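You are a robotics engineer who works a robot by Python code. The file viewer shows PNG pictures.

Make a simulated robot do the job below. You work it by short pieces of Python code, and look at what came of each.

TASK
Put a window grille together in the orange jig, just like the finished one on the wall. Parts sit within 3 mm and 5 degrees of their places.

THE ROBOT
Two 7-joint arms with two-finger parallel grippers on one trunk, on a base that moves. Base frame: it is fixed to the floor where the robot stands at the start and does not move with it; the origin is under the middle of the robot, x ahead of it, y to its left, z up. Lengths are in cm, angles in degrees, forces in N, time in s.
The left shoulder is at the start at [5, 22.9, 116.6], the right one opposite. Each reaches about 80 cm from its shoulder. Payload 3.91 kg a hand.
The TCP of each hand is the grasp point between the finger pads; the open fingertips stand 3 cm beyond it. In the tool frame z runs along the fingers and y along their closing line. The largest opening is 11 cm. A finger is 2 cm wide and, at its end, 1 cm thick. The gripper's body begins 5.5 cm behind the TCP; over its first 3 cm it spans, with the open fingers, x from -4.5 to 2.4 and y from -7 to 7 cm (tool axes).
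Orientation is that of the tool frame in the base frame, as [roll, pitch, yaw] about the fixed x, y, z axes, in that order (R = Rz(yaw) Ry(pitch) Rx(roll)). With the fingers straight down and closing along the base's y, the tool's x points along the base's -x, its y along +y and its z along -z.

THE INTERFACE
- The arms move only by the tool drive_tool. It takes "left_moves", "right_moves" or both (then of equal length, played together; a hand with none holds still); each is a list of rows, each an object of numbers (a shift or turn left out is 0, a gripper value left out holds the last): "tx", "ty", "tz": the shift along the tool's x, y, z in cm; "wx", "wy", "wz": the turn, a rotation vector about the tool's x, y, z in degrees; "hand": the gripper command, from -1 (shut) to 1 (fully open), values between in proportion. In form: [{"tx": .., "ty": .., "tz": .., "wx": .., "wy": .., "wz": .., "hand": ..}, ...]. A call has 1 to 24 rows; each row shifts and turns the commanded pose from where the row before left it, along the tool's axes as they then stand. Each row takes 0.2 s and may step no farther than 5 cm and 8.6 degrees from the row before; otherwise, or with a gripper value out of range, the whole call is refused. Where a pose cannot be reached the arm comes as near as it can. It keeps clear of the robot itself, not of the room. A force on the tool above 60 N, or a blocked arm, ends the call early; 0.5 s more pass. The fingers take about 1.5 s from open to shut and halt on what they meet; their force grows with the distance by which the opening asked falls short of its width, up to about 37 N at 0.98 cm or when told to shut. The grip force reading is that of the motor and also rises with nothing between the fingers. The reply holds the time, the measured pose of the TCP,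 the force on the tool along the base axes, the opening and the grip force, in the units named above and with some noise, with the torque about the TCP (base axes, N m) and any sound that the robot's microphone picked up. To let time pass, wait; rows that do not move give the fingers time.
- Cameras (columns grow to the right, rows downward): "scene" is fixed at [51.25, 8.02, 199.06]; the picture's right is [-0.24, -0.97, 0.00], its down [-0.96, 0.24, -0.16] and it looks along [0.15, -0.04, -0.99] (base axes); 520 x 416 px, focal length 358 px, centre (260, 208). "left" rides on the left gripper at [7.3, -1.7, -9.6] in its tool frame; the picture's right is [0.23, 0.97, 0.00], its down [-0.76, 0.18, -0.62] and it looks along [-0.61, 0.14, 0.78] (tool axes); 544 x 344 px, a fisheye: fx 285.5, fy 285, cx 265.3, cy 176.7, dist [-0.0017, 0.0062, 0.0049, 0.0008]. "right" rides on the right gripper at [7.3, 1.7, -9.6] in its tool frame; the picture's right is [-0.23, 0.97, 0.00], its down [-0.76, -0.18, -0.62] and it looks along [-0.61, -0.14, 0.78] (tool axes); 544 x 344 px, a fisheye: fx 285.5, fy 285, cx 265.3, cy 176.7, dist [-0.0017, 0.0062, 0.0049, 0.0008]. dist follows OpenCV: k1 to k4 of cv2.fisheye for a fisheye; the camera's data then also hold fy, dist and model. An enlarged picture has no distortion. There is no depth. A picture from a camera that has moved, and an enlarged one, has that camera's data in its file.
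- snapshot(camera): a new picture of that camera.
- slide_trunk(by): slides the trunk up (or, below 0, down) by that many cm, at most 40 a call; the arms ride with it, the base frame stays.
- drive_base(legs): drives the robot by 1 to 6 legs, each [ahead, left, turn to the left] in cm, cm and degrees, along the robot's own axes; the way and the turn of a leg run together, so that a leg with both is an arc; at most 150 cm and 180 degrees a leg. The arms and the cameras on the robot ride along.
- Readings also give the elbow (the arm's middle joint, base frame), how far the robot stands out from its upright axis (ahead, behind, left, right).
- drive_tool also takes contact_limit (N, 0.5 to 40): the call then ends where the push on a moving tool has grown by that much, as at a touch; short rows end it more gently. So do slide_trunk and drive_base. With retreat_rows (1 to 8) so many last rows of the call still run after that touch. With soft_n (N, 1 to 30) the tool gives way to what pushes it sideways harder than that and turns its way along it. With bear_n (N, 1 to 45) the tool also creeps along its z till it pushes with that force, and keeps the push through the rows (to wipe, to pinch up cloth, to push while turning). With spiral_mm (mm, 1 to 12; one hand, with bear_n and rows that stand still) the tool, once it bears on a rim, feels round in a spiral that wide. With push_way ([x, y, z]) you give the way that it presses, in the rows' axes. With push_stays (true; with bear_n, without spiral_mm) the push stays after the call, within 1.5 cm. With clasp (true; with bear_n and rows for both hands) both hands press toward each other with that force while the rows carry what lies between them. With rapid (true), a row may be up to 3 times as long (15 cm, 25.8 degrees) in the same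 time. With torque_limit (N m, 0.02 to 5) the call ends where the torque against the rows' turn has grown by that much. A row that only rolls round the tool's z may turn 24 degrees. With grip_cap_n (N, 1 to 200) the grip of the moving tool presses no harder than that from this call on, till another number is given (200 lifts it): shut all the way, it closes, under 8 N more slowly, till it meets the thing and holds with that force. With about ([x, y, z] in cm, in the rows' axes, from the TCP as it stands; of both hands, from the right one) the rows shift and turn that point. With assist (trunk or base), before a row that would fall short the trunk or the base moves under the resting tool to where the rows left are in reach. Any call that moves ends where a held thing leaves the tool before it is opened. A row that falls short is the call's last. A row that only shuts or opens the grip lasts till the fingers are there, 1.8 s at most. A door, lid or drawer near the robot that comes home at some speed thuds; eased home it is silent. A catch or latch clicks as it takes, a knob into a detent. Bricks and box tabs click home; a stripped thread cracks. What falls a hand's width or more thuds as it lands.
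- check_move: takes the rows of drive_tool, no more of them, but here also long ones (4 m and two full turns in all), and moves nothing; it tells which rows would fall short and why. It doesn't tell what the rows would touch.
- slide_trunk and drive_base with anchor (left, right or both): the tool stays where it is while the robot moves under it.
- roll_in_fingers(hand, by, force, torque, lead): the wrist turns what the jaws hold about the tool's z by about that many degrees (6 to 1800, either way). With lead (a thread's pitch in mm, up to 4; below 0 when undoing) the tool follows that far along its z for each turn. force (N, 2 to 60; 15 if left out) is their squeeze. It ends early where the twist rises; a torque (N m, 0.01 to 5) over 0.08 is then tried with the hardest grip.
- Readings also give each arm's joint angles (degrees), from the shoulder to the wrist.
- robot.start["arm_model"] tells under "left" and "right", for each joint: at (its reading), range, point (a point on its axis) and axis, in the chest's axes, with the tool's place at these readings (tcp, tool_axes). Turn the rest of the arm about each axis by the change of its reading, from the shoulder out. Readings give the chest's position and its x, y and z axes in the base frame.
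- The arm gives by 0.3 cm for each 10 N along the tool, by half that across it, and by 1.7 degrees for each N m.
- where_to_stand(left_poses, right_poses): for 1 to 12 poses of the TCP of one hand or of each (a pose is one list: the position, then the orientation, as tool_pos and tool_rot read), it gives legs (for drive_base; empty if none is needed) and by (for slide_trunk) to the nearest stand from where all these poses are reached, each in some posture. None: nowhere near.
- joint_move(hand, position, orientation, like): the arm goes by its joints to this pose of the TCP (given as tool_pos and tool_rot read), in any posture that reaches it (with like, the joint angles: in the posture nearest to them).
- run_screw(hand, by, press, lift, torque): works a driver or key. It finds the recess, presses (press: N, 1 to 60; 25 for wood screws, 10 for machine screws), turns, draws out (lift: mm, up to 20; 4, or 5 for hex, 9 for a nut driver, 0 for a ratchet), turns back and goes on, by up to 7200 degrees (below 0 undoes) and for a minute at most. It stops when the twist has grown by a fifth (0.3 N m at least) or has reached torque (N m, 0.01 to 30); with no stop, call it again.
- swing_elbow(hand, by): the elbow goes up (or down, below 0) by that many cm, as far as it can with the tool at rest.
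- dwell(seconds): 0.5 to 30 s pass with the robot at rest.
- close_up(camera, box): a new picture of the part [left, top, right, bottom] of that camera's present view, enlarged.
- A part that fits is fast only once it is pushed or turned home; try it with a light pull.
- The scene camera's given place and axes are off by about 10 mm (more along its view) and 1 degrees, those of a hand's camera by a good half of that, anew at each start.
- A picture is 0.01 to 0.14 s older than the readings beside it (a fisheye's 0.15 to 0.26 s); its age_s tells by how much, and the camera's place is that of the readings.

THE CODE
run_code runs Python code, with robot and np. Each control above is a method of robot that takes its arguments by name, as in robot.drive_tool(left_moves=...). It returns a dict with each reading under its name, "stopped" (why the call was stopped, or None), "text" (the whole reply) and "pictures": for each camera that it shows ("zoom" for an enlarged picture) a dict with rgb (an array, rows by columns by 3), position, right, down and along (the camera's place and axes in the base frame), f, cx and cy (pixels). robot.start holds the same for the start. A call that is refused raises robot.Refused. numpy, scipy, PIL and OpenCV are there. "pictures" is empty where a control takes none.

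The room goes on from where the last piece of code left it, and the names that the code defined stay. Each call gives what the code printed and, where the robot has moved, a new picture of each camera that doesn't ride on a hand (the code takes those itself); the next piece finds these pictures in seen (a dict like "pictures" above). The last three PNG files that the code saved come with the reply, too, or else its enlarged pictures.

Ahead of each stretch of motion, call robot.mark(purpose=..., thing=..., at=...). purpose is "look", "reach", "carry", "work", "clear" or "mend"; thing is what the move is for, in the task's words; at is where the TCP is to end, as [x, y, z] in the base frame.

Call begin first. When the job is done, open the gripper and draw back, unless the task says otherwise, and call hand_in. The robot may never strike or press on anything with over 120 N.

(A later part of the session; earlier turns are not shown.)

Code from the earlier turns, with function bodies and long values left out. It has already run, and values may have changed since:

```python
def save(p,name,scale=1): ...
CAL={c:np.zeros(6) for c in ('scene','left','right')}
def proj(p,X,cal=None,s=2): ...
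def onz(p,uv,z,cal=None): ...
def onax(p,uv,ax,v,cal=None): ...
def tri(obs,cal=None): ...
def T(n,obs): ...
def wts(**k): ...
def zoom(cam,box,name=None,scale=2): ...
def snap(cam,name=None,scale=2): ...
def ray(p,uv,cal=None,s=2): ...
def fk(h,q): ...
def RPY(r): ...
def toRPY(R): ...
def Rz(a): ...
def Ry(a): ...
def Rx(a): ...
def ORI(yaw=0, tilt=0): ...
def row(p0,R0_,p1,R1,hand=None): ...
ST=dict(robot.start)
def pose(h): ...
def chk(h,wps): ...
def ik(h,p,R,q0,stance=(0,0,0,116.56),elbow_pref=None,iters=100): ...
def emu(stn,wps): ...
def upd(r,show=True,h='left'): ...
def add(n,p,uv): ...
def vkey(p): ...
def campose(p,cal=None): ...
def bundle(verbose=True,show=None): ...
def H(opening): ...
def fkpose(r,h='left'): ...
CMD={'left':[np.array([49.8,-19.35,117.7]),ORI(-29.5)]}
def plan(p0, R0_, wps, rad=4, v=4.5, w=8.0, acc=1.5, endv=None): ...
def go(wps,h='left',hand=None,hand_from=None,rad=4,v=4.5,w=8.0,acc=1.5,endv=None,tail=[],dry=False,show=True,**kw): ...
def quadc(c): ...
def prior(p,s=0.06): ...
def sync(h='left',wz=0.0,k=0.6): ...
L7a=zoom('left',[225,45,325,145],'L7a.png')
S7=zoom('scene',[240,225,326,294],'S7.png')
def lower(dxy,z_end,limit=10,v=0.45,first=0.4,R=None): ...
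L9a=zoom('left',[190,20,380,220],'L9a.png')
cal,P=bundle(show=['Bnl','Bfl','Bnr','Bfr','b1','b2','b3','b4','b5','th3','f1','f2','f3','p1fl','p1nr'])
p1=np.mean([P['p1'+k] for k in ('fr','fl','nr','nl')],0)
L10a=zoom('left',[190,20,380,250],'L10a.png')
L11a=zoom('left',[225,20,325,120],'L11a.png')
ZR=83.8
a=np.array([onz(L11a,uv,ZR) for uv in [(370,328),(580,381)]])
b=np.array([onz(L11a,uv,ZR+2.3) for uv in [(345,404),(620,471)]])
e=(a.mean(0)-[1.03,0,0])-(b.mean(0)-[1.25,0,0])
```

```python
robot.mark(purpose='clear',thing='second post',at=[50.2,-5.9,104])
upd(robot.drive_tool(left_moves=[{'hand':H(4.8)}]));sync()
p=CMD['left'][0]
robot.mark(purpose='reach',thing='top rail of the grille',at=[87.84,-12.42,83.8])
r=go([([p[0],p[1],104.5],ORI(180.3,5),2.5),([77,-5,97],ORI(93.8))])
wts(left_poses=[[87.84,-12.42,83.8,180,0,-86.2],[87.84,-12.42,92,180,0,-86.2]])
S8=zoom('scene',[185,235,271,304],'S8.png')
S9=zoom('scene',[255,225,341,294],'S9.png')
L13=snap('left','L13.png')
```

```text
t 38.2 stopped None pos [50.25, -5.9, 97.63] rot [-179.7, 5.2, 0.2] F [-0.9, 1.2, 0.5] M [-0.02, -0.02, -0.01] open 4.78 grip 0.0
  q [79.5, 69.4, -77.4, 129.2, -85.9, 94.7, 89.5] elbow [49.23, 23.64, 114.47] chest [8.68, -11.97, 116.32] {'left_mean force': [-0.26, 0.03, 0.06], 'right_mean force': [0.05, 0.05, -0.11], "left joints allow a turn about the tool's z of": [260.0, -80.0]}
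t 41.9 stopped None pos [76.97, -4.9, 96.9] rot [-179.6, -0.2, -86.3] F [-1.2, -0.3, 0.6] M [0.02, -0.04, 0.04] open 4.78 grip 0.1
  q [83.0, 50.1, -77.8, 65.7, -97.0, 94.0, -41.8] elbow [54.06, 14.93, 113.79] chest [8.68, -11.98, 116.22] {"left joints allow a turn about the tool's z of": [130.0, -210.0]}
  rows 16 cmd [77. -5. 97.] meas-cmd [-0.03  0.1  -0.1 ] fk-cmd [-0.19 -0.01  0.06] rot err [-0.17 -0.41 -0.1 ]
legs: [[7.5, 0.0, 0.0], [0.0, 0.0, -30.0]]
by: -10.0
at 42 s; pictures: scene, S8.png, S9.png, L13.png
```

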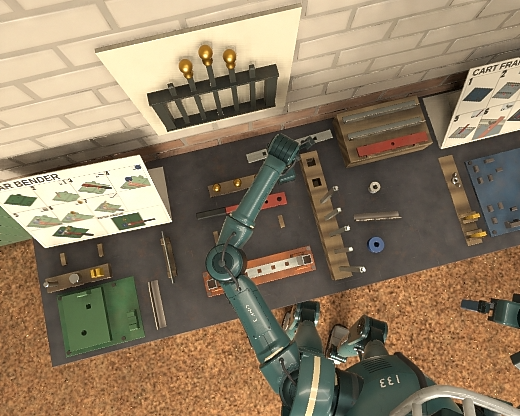

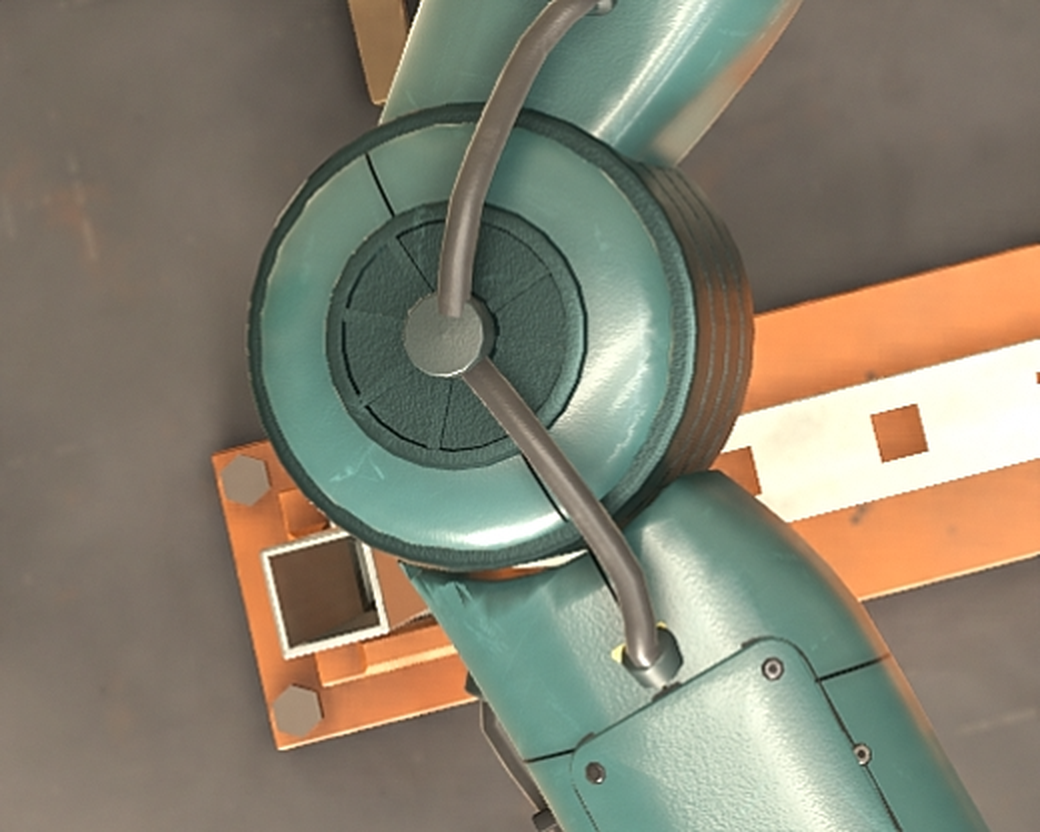

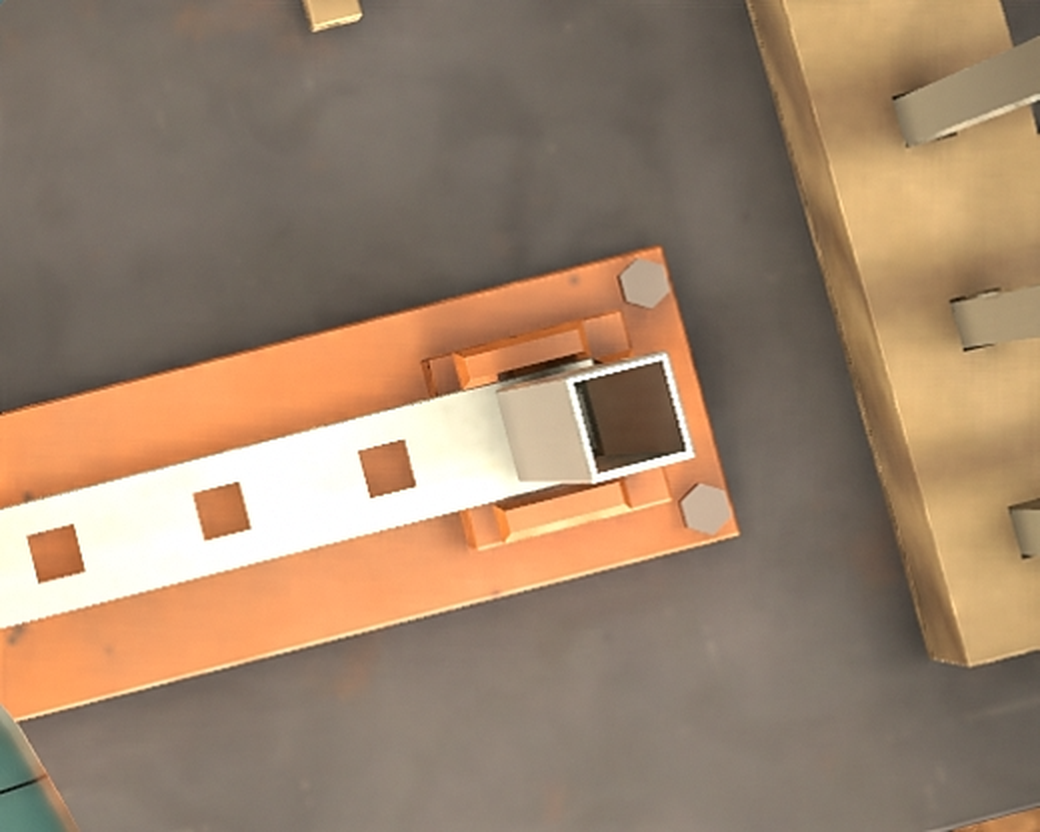

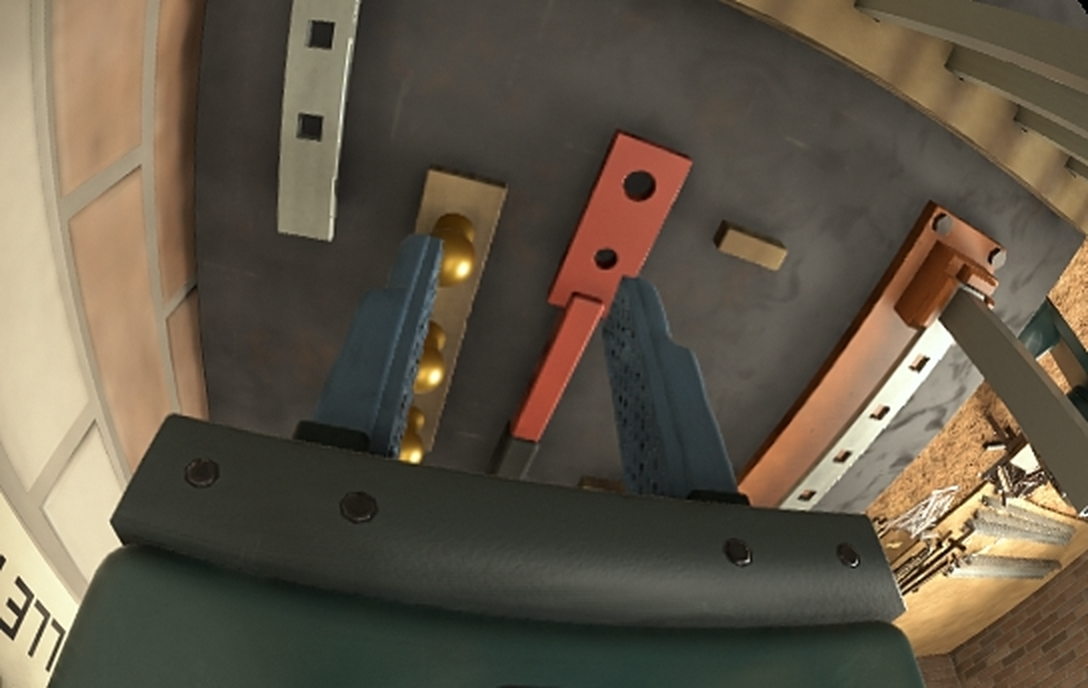

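```python
tL=np.array([onz(S8,uv,98.9) for uv in [(260,551),(386,634)]]).mean(0);tR=np.array([onz(S9,uv,98.9) for uv in [(566,380),(667,354),(693,456),(592,482)]]).mean(0);print(tL,tR)
robot.mark(purpose='reach',thing='top rail of the grille',at=[87.84,-12.42,83.8])
r=upd(robot.drive_base(legs=[[8.1,1.3,0]],anchor='left'));print(r['robot x, y, heading'])
sync(k=0.9)
ps=go([([83.5,-11.5,91],ORI(93.8),3),([87.6,-12.42,87.5],ORI(93.8))],dry=True,acc=1.0,endv=0.6)
print(chk('left',[([87.6,-12.42,87.5],ORI(93.8)),([87.85,-12.42,83.6],ORI(93.8))]))
```

```text
[49.77 21.09 98.9 ] [49.89 -5.92 98.9 ]
t 44.2 stopped None pos [76.86, -4.95, 96.98] rot [-179.6, -0.3, -86.1] F [0.2, -0.3, -0.1] M [0.01, -0.03, -0.01] open 4.78 grip 0.2
  q [79.6, 64.5, -76.3, 91.8, -94.5, 94.0, -29.9] elbow [58.37, 18.72, 114.02] chest [16.56, -14.69, 116.01] {}
[16.39, -14.73, -29.7]
10 rows; every row is in reach
every row is in reach
at 44 s; pictures: scene
```

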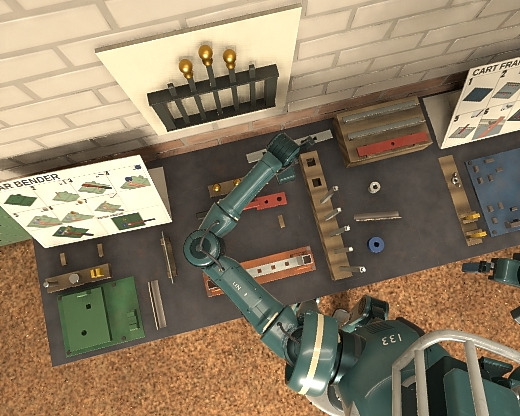

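```python
r=go([([83.5,-11.5,91],ORI(93.8),3),([87.6,-12.42,87.5],ORI(93.8))],acc=1.0,endv=0.5)
sync()
L14=snap('left','L14.png');print(prior(L14))
L14a=zoom('left',[170,0,400,230],'L14a.png')
S10=zoom('scene',[255,95,341,164],'S10.png')
```

```text
t 46.5 stopped None pos [87.51, -12.39, 87.48] rot [-179.8, -0.3, -86.1] F [0.2, -0.3, -0.1] M [0.05, -0.01, -0.01] open 4.78 grip 0.0
  q [76.1, 35.3, -79.1, 43.4, -99.7, 83.5, -49.0] elbow [62.5, 4.12, 110.07] chest [16.61, -14.69, 116.01] {"left joints allow a turn about the tool's z of": [120.0, -220.0]}
  rows 10 cmd [ 87.6  -12.42  87.5 ] meas-cmd [-0.09  0.03 -0.02] fk-cmd [ 0.06  0.21 -0.12] rot err [-0.29 -0.22  0.1 ]
[-0.11  0.06  0.1 ]
at 47 s; pictures: scene, L14.png, L14a.png, S10.png
```

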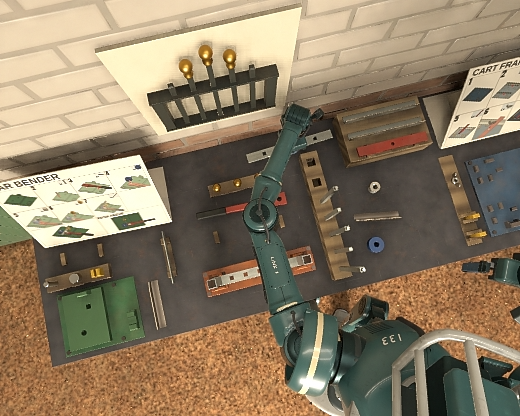

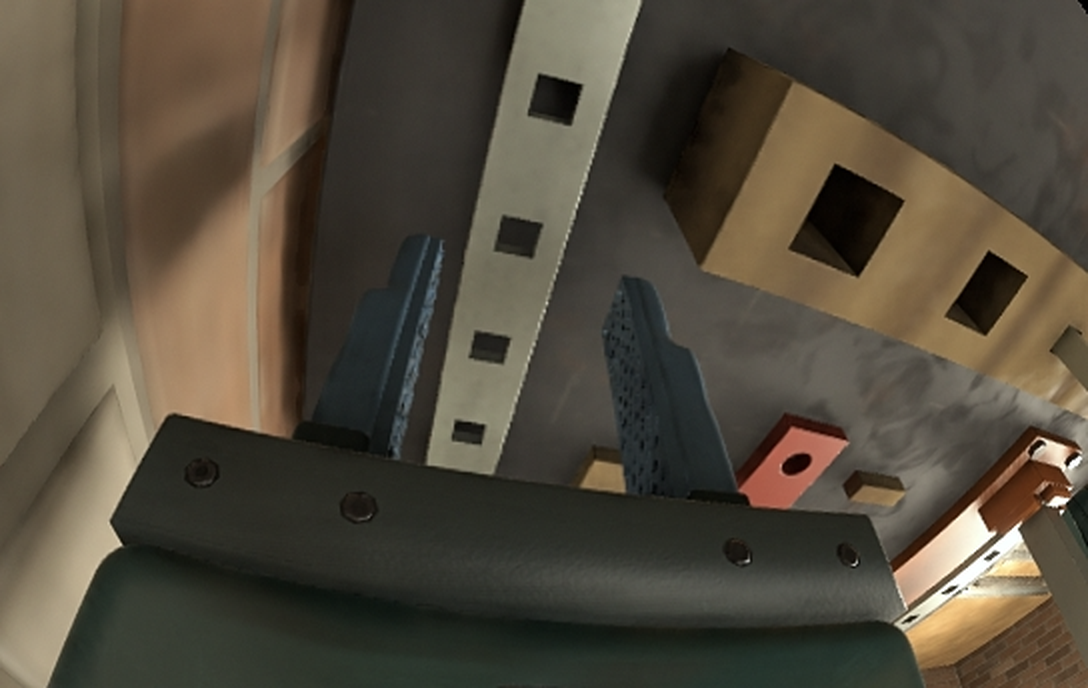

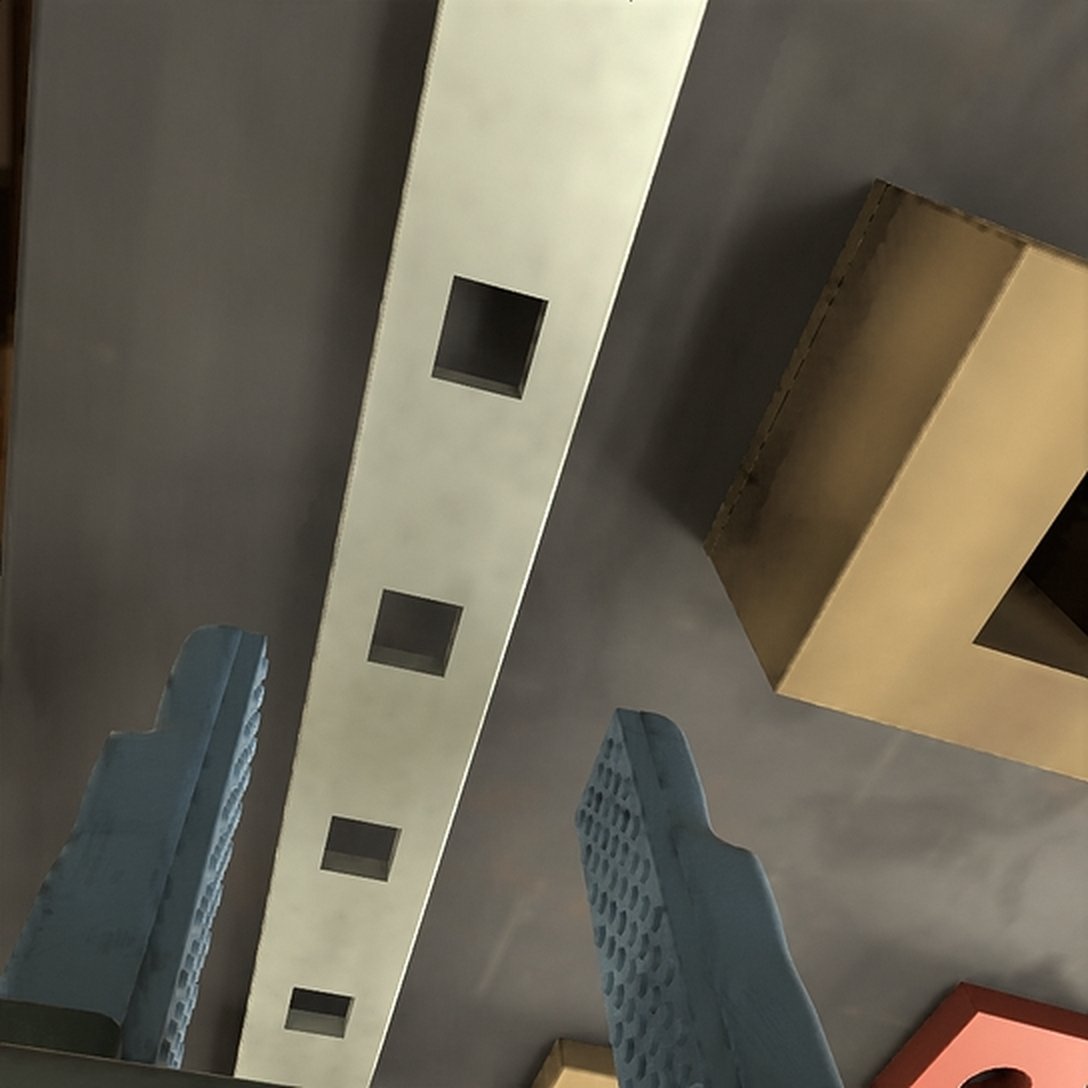

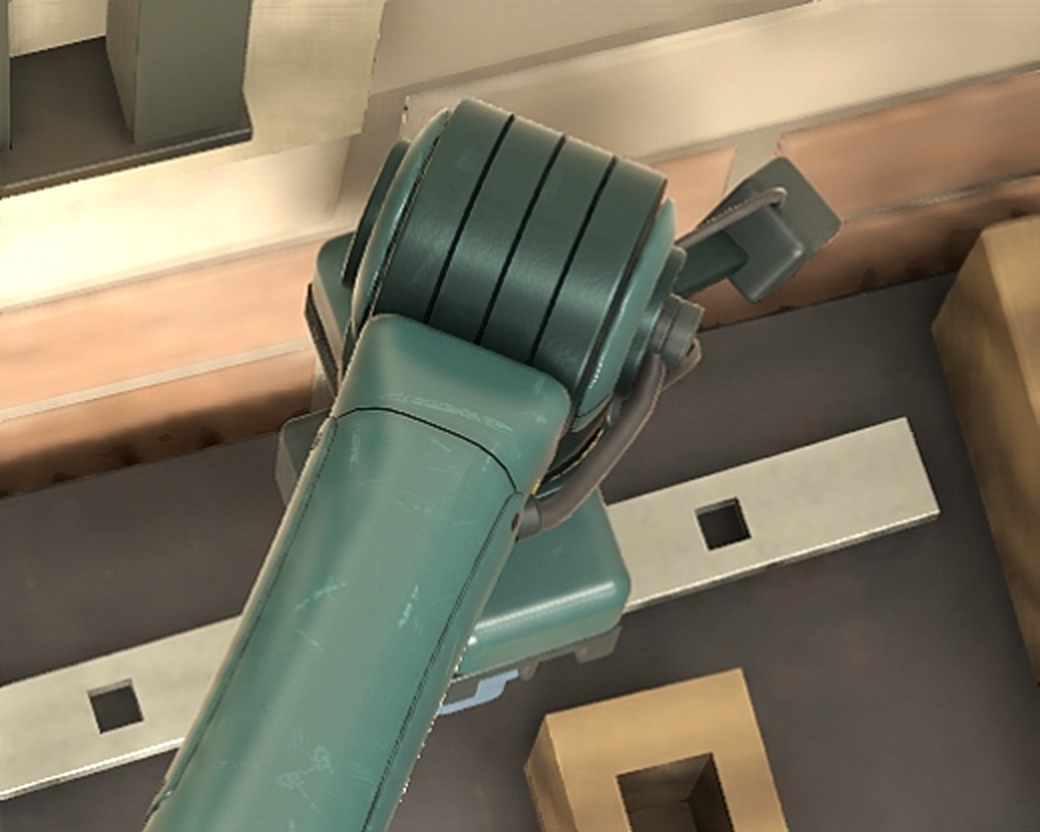

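```python
hs=[quadc(c) for c in ([(455,275),(549,300),(522,400),(430,377)],[(383,589),(464,607),(444,677),(367,660)],[(331,816),(402,829),(388,882),(320,869)],[(292,987),(355,997),(345,1038),(284,1028)])]
X=np.array([onz(L14a,uv,82.26) for uv in hs]);print(X,np.linalg.norm(X[3]-X[0]))
d=X[3]-X[0];ty=np.degrees(np.arctan2(-d[0],d[1]));print(ty,CMD['left'][0],'wall',onz(L14a,(30,10),80.15),onz(L14a,(2,560),80.15))
c=X[1];assert np.linalg.norm(c[:2]-[87.84,-12.42])<0.35
c=(2*c+P['th3'])/3
r=go([([c[0],c[1],86.2],ORI(90+ty)),([c[0],c[1],83.85],ORI(90+ty))],acc=1.0,endv=0.5,tail=[{'hand':-1}])
TRP=CMD['left'][0].copy()
L15a=zoom('left',[170,0,400,230],'L15a.png');print(prior(L15a))
```

```text
[[ 88.25 -17.05  82.26]
 [ 87.99 -12.57  82.26]
 [ 87.72  -8.1   82.26]
 [ 87.46  -3.63  82.26]] 13.43653301223654
3.406409816395055 [ 87.59 -12.35  87.46] wall [ 94.99 -18.59  80.15] [ 94.93 -10.77  80.15]
t 48.5 stopped None pos [87.87, -12.58, 83.84] rot [179.8, 0.5, -86.5] F [-0.9, 1.2, 0.2] M [0.04, 0.02, 0.0] open 3.01 grip 37.4
  q [73.6, 30.7, -79.6, 34.8, -99.9, 80.0, -53.2] elbow [62.05, 2.08, 108.55] chest [16.59, -14.69, 116.01] {"left joints allow a turn about the tool's z of": [120.0, -220.0]}
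  rows 6 cmd [ 87.94 -12.52  83.85] meas-cmd [-0.07 -0.06 -0.01] fk-cmd [ 0.05  0.11 -0.07] rot err [0.49 0.23 0.09]
[-0.    0.16  0.1 ]
at 49 s; pictures: scene, L15a.png
```

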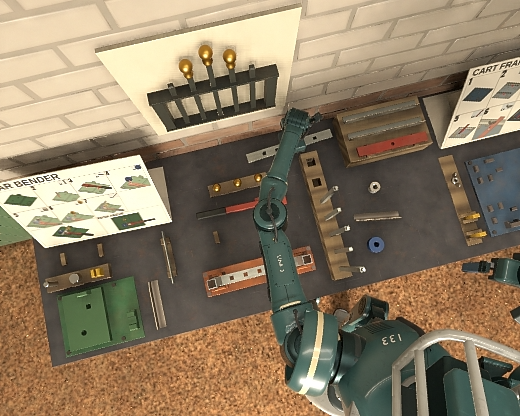

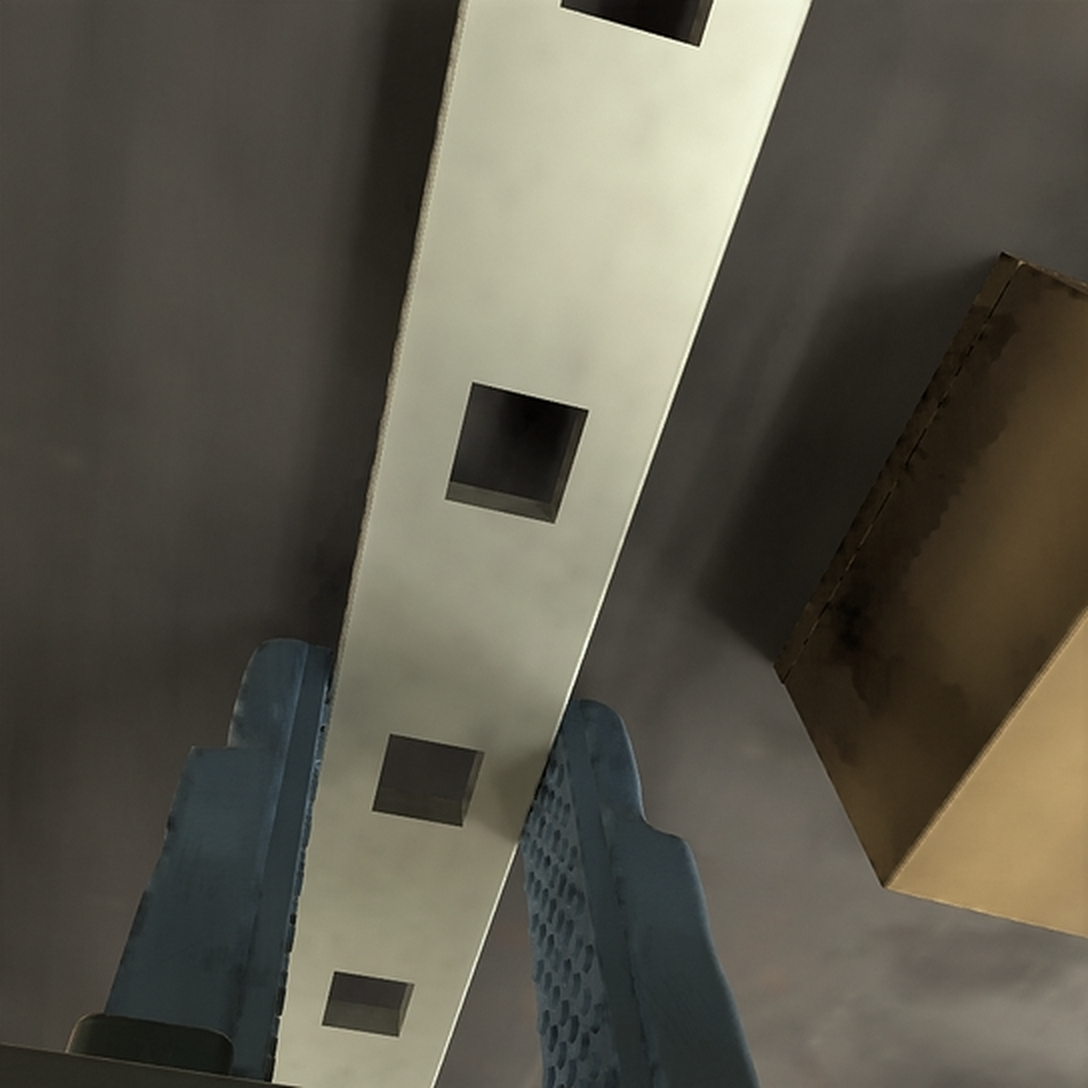

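```python
def emu(stn,wps):
    cx,cy,ch=ST['robot x, y, heading'];cz=ST['chest position'][2]
    Rb=Rz(ch)@Rz(stn[2]).T
    return chk('left',[(Rb@(np.array(p,float)-[stn[0],stn[1],stn[3]])+[cx,cy,cz],Rb@R) for p,R in wps])[:200]
for s in [(10,-7,-25),(9,-5,-25),(8,-7,-30),(11,-7,-20)]:
    print(s)
    print(' ',emu((*s,116),[([70,5,104],ORI(90)),([49.8,7.6,105],ORI(90)),([49.8,7.6,101],ORI(90))]))
    print(' ',emu((*s,127.5),[([50,7.6,117],ORI(90)),([61,-17.5,110],ORI(0)),([61,-17.5,103],ORI(0)),([50,16.5,123],ORI(0)),([50,16.5,103],ORI(0)),([50,-17.5,103],ORI(0)),([50,-1.4,123],ORI(0)),([50,-1.4,103],ORI(0)),([66.4,-17.4,103],ORI(0)),([50,12,124],ORI(0))]))
    print(' ',emu((*s,127.5),[([50,7.6,117],ORI(0)),([44.4,-17.5,114],ORI(0)),([44.4,-17.5,106],ORI(0)),([50,7.6,126],ORI(0)),([50,7.6,128],ORI(0)),([50,7.6,106],ORI(0))]))
    for z,t in ((127.5,12),(120,0)):
        print('  fin',z,t,emu((*s,z),[([79.3,14.7,85.5],ORI(0,t)),([50,12,113],ORI(0,t)),([79.3,.7,85.5],ORI(0,t)),([50,3,113],ORI(0,t)),([50,7.6,118],ORI(0,t))]))
```

```text
(10, -7, -25)
  every row is in reach
  every row is in reach
  every row is in reach
  fin 127.5 12 left hand would fall short: row 2 (row 2: joint 4 at its end (1 is at the shoulder); short by 0.7 cm and 0.0 degrees; another posture of the arm reaches the last pose; with assist the robot looks for 
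  fin 120 0 every row is in reach
(9, -5, -25)
  every row is in reach
  every row is in reach
  every row is in reach
  fin 127.5 12 every row is in reach
  fin 120 0 every row is in reach
(8, -7, -30)
  every row is in reach
  every row is in reach
  every row is in reach
  fin 127.5 12 every row is in reach
  fin 120 0 every row is in reach
(11, -7, -20)
  every row is in reach
  every row is in reach
  every row is in reach
  fin 127.5 12 every row is in reach
  fin 120 0 every row is in reach
at 49 s; pictures: scene
```

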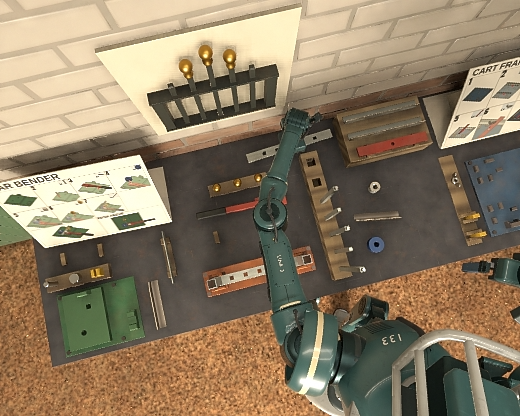

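```python
robot.mark(purpose='carry',thing='top rail onto the two posts',at=[49.85,7.58,101.1])
Rk=CMD['left'][1]
r=go([([TRP[0]-0.3,TRP[1],92],Rk,2.5),([76,-0.2,104.5],ORI(90.3))],acc=1.0)
b0=np.array(ST['robot x, y, heading'])
r=upd(robot.drive_base(legs=[[-11.1,2.5,0]]));b1_=np.array(r['robot x, y, heading']);print(b0,b1_)
CMD['left']=[(np.array(ST['left_tool_pos'])+fkpose(ST)[0])/2+[0,0,0.12],ORI(ST['left_tool_rot'][2]+180)]
S11=zoom('scene',[185,235,271,304],'S11.png')
r=go([([49.85,7.58,105.2],ORI(90.3),1.5),([49.85,7.58,103.4],ORI(90.3))],v=3.5,acc=1.0,endv=0.5)
S12=zoom('scene',[255,225,341,294],'S12.png')
S13=zoom('scene',[185,235,271,304],'S13.png')
L16=snap('left','L16.png');prior(L16)
```

```text
t 51.1 stopped None pos [75.99, -0.24, 104.63] rot [179.8, 0.3, -89.7] F [-0.4, -0.4, -4.0] M [-0.01, 0.01, 0.01] open 3.01 grip 36.9
  q [86.4, 70.5, -71.8, 93.6, -90.1, 105.2, -37.1] elbow [57.08, 21.5, 115.78] chest [16.38, -14.74, 116.14] {"left joints allow a turn about the tool's z of": [130.0, -200.0]}
  rows 11 cmd [ 76.   -0.2 104.5] meas-cmd [-0.01 -0.04  0.13] fk-cmd [-0.16  0.07  0.15] rot err [0.3 0.2 0. ]
t 52.6 stopped None pos [67.56, 7.27, 104.51] rot [179.9, 0.2, -89.8] F [-0.2, 0.6, -4.9] M [-0.01, -0.02, 0.01] open 3.01 grip 37.1
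  q [86.4, 70.6, -71.8, 93.9, -90.3, 105.1, -37.0] elbow [48.28, 29.18, 115.67] chest [8.12, -7.21, 116.16] {}
[ 16.4  -14.74 -29.6 ] [  8.03  -7.1  -29.6 ]
t 55.3 stopped None pos [49.85, 7.64, 103.24] rot [179.9, 0.2, -89.8] F [0.1, -0.6, -4.8] M [-0.03, -0.01, -0.02] open 3.01 grip 36.6
  q [82.8, 88.6, -68.0, 135.1, -79.5, 100.8, -12.7] elbow [41.47, 35.63, 116.31] chest [8.11, -7.21, 116.16] {"left joints allow a turn about the tool's z of": [160.0, -180.0]}
  rows 11 cmd [ 49.85   7.58 103.4 ] meas-cmd [ 0.    0.06 -0.16] fk-cmd [ 0.04  0.02 -0.01] rot err [ 0.2  0.1 -0.1]
at 55 s; pictures: scene, S12.png, S13.png, L16.png
```

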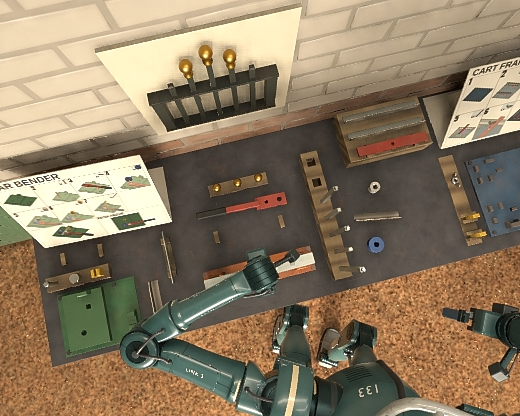

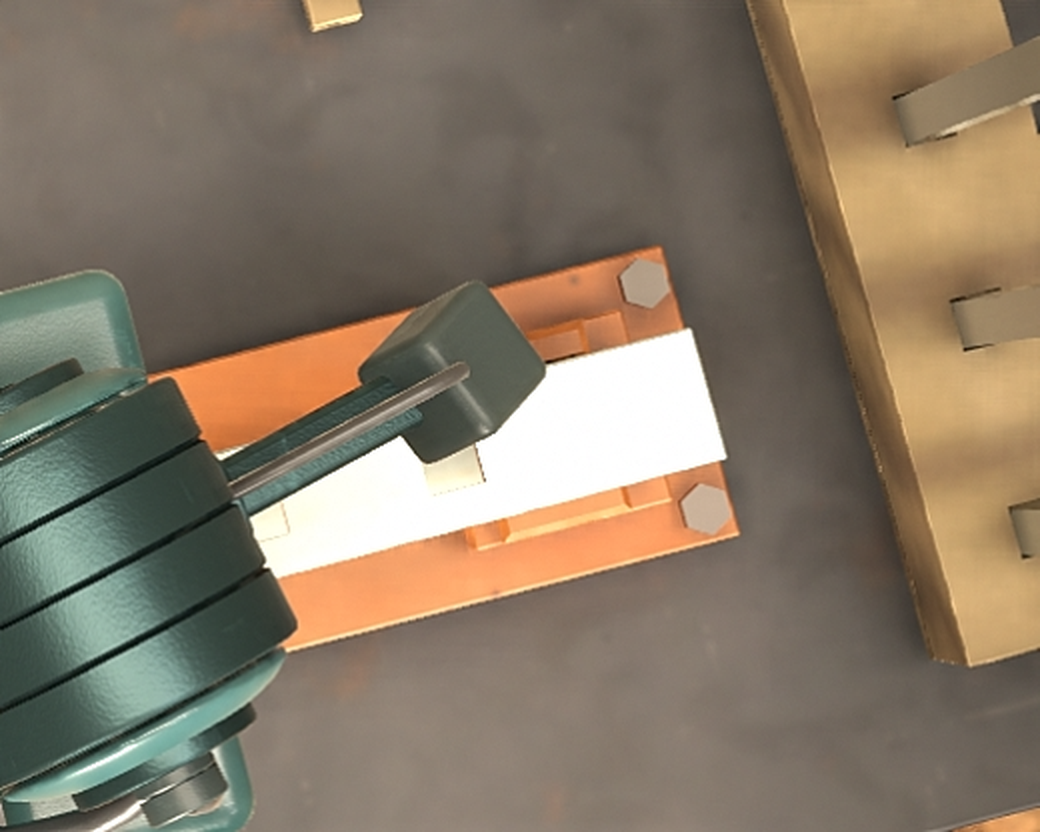

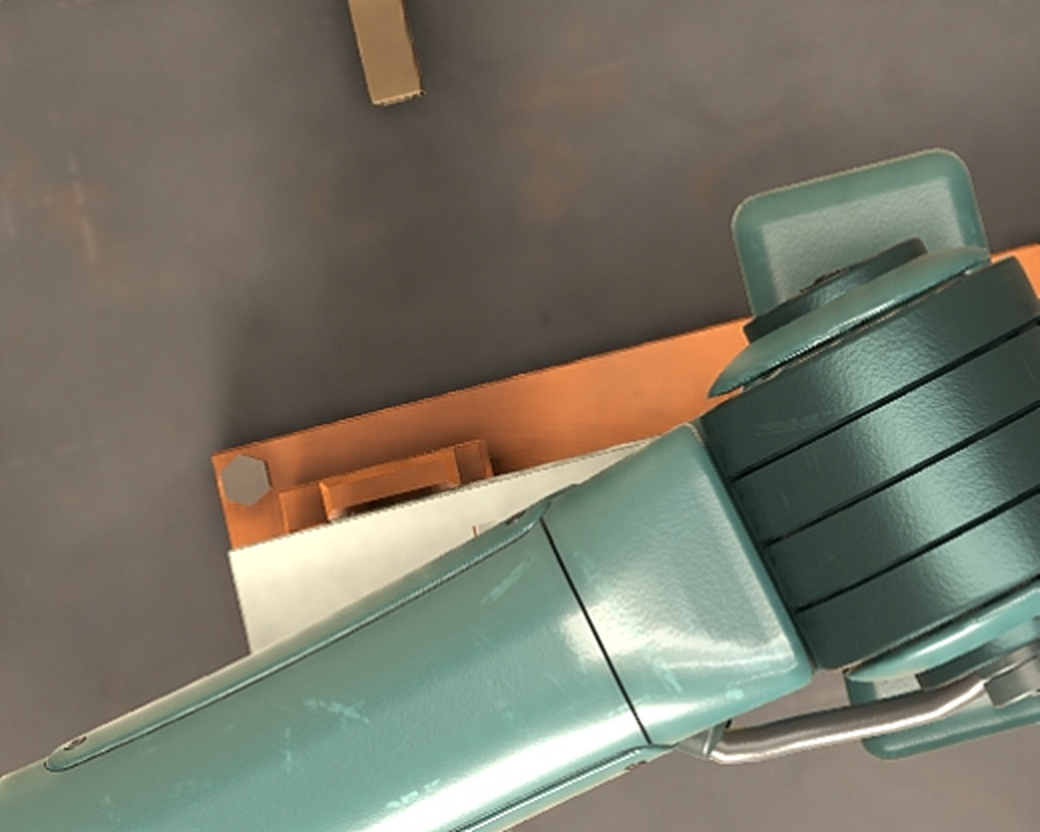

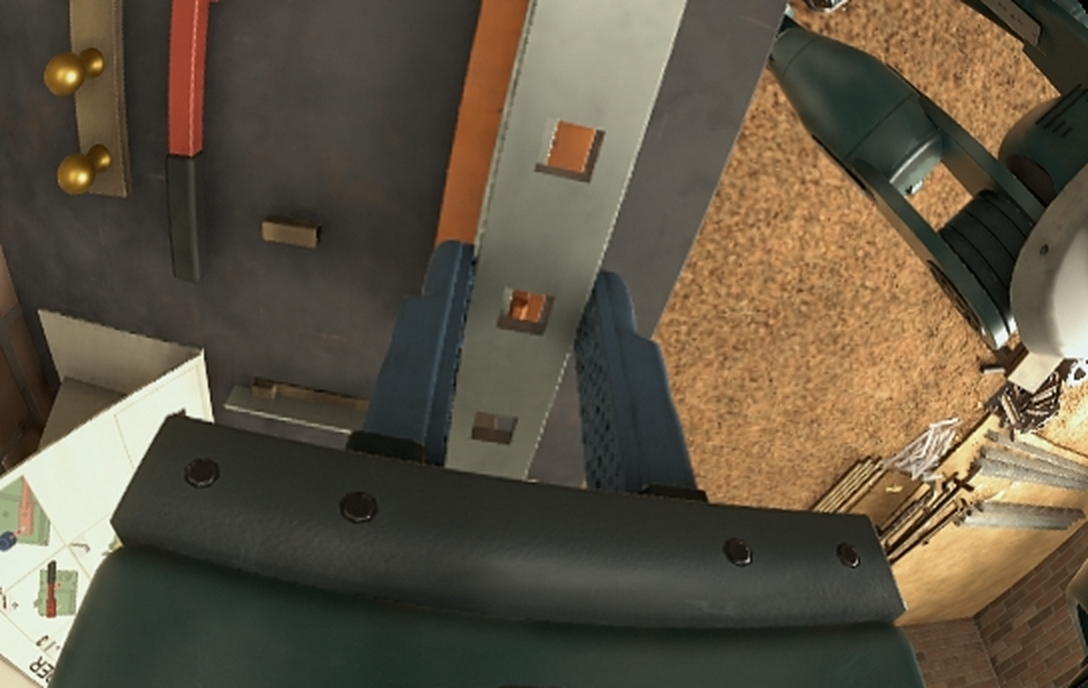

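```python
z=101.65
a=onz(S12,(691,328),z);b=onz(S12,(726,458),z);c=onz(S13,(228,551),z)
print(a,b,c,np.linalg.norm(a-c),np.linalg.norm(a-b))
u=(c-a)/np.linalg.norm(c-a);n=np.array([u[1],-u[0],0])
pR=(a+b)/2+1.5*u;pL=c-1.5*n-1.5*u
print('plugs',pL,pR,'posts',tL,tR,'err',tL-pL,tR-pR)
R1=snap('right','R1.png');save(S11,'S11.png',2)
```

```text
[ 51.53  -7.4  101.65] [ 48.57  -7.4  101.65] [ 51.2   22.55 101.65] 29.951561760076878 2.9582080834953692
plugs [ 49.72  21.04 101.65] [ 50.04  -5.9  101.65] posts [49.77 21.09 98.9 ] [49.89 -5.92 98.9 ] err [ 0.06  0.06 -2.75] [-0.14 -0.02 -2.75]
at 55 s; pictures: R1.png, S11.png
```

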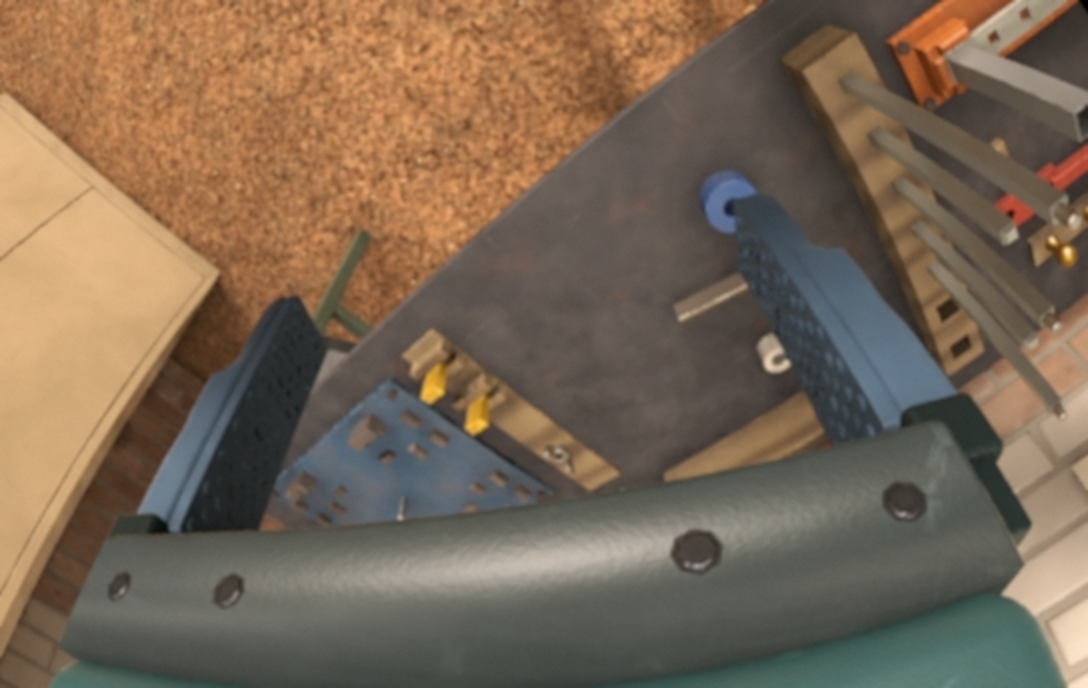

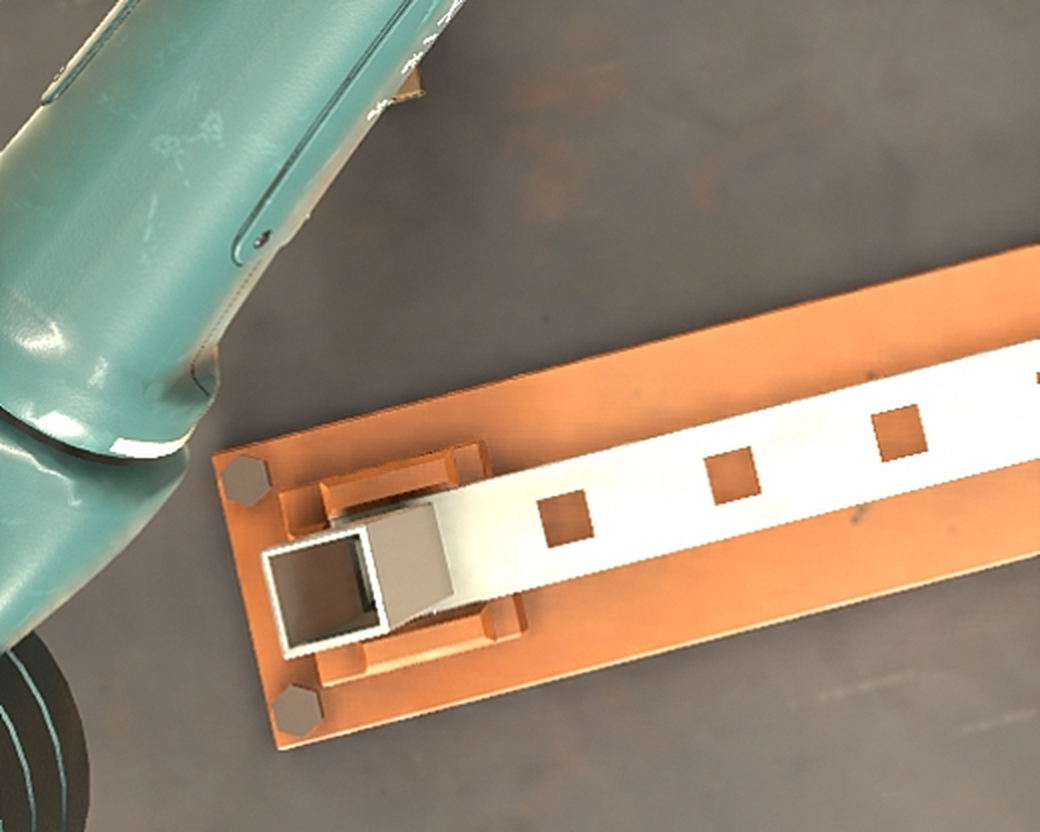

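```python
r=lower((-0.04,0.02),100.6,14,R=Rx(0.25)@ORI(89.9))
S14=zoom('scene',[255,225,341,294],'S14.png')
S15=zoom('scene',[185,235,271,304],'S15.png')
R2=zoom('right',[480,30,544,94],'R2.png')
```

```text
stopped: stopped in row 7 (left hand): the force on the tool changed by as much pos [49.8, 7.56, 101.11] fk [ 49.83   7.55 101.16] rot [-180.0, 0.4, -90.0] F [0.3, 0.7, -3.1] M [0.02, 0.05, 0.02] open 3.01 []
at 57 s; pictures: scene, S14.png, S15.png, R2.png
```

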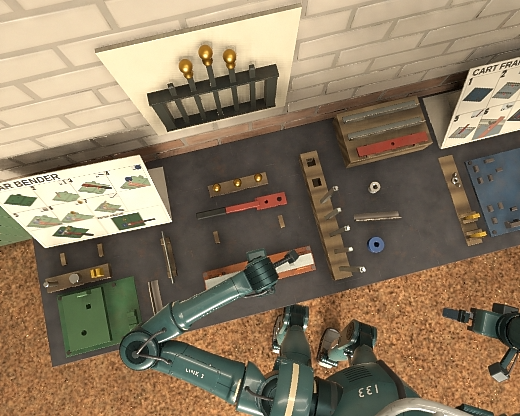

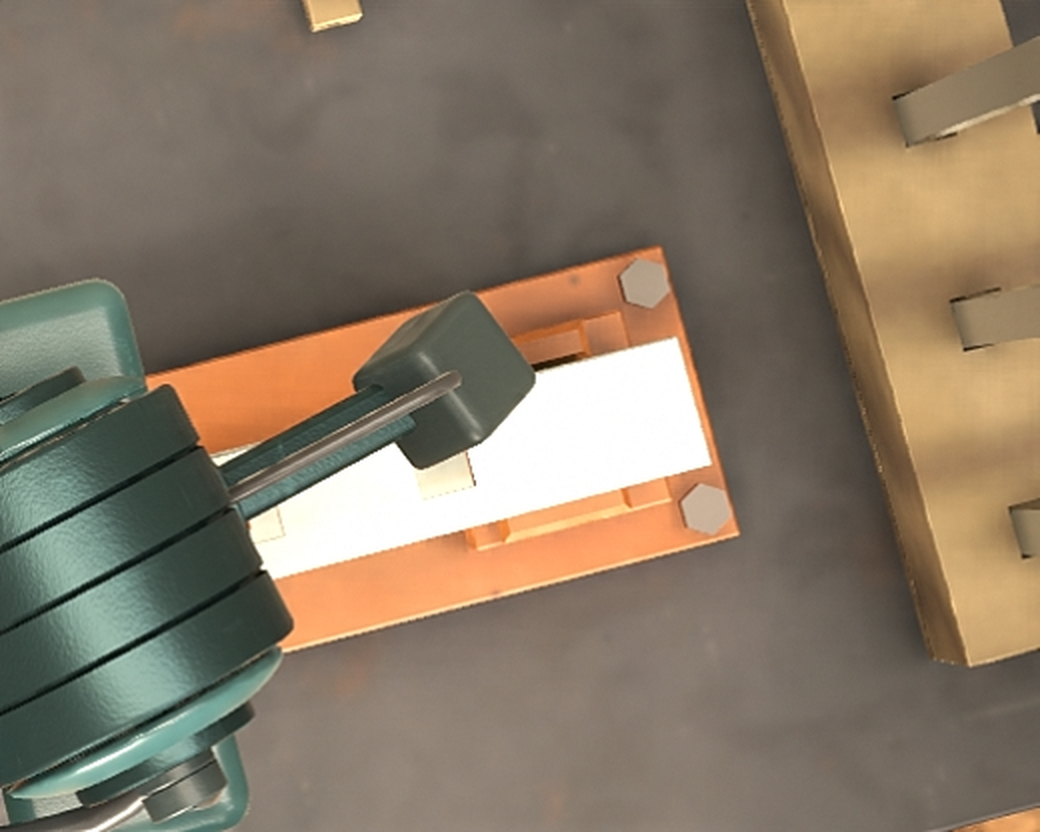

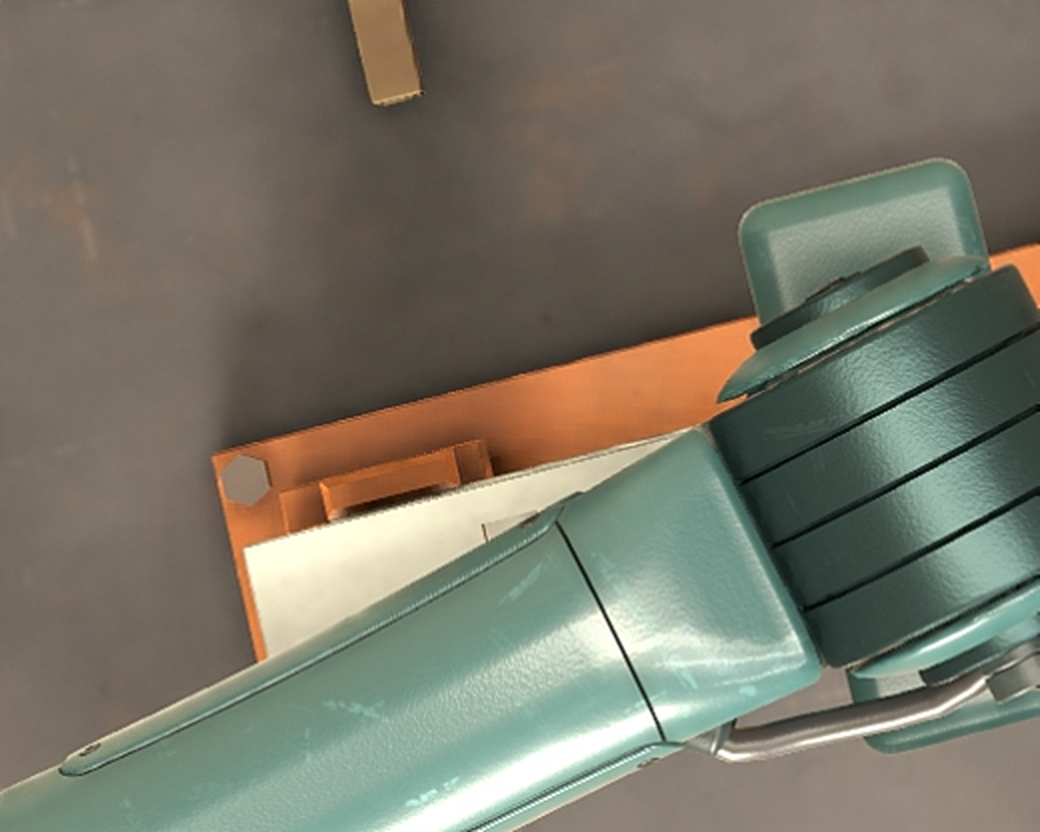

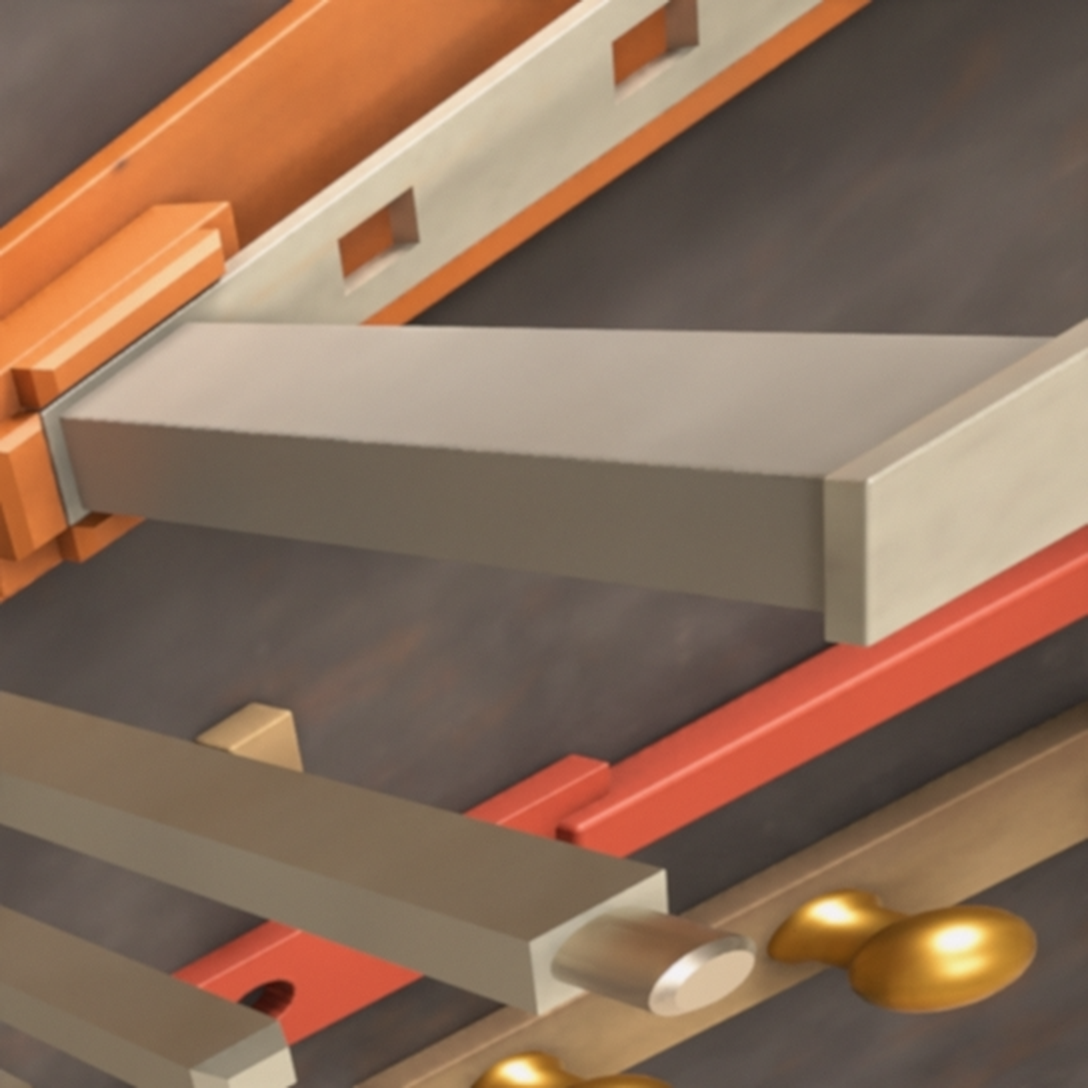

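```python
robot.mark(purpose='clear',thing='top rail',at=[49.8,7.6,112.6])
upd(robot.drive_tool(left_moves=[{'hand':H(4.6)}]),False)
print(ST['trunk travel left (down, up)'])
r=upd(robot.slide_trunk(by=11.5))
CMD['left'][0]=(np.array(ST['left_tool_pos'])*2+fkpose(ST)[0])/3
L17=snap('left','L17.png');prior(L17)
robot.mark(purpose='reach',thing='first short bar',at=[60.89,-17.38,102.6])
r=go([([60,-7,112],ORI(10),5),([60.89,-17.38,108.5],ORI(0.2))],hand=H(3.2),hand_from=H(4.6),endv=0.7)
L18=snap('left','L18.png');print(prior(L18))
L18a=zoom('left',[200,20,350,200],'L18a.png')
```

```text
[-38.1, 12.2]
t 60.0 stopped None pos [49.78, 7.55, 112.52] rot [-180.0, 0.4, -90.0] F [0.0, -0.8, -0.4] M [0.0, 0.0, 0.0] open 4.58 grip 0.0
  q [78.3, 89.4, -69.2, 136.1, -83.6, 96.8, -13.2] elbow [40.97, 36.15, 128.01] chest [8.06, -7.2, 127.66] {}
t 63.8 stopped None pos [60.9, -17.6, 108.32] rot [179.6, -0.2, -179.6] F [0.2, -0.1, -0.4] M [0.03, -0.01, 0.03] open 3.09 grip 0.0
  q [80.8, 35.4, -76.8, 88.6, -97.6, 98.0, -98.1] elbow [54.49, 11.58, 123.52] chest [8.01, -7.21, 127.38] {"left joints allow a turn about the tool's z of": [70.0, -270.0]}
  rows 17 cmd [ 60.89 -17.38 108.5 ] meas-cmd [ 0.01 -0.22 -0.18] fk-cmd [-0.11 -0.15 -0.21] rot err [0.4 0.2 0.2]
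[-0.06  0.18  0.15]
at 64 s; pictures: scene, L17.png, L18.png, L18a.png
```

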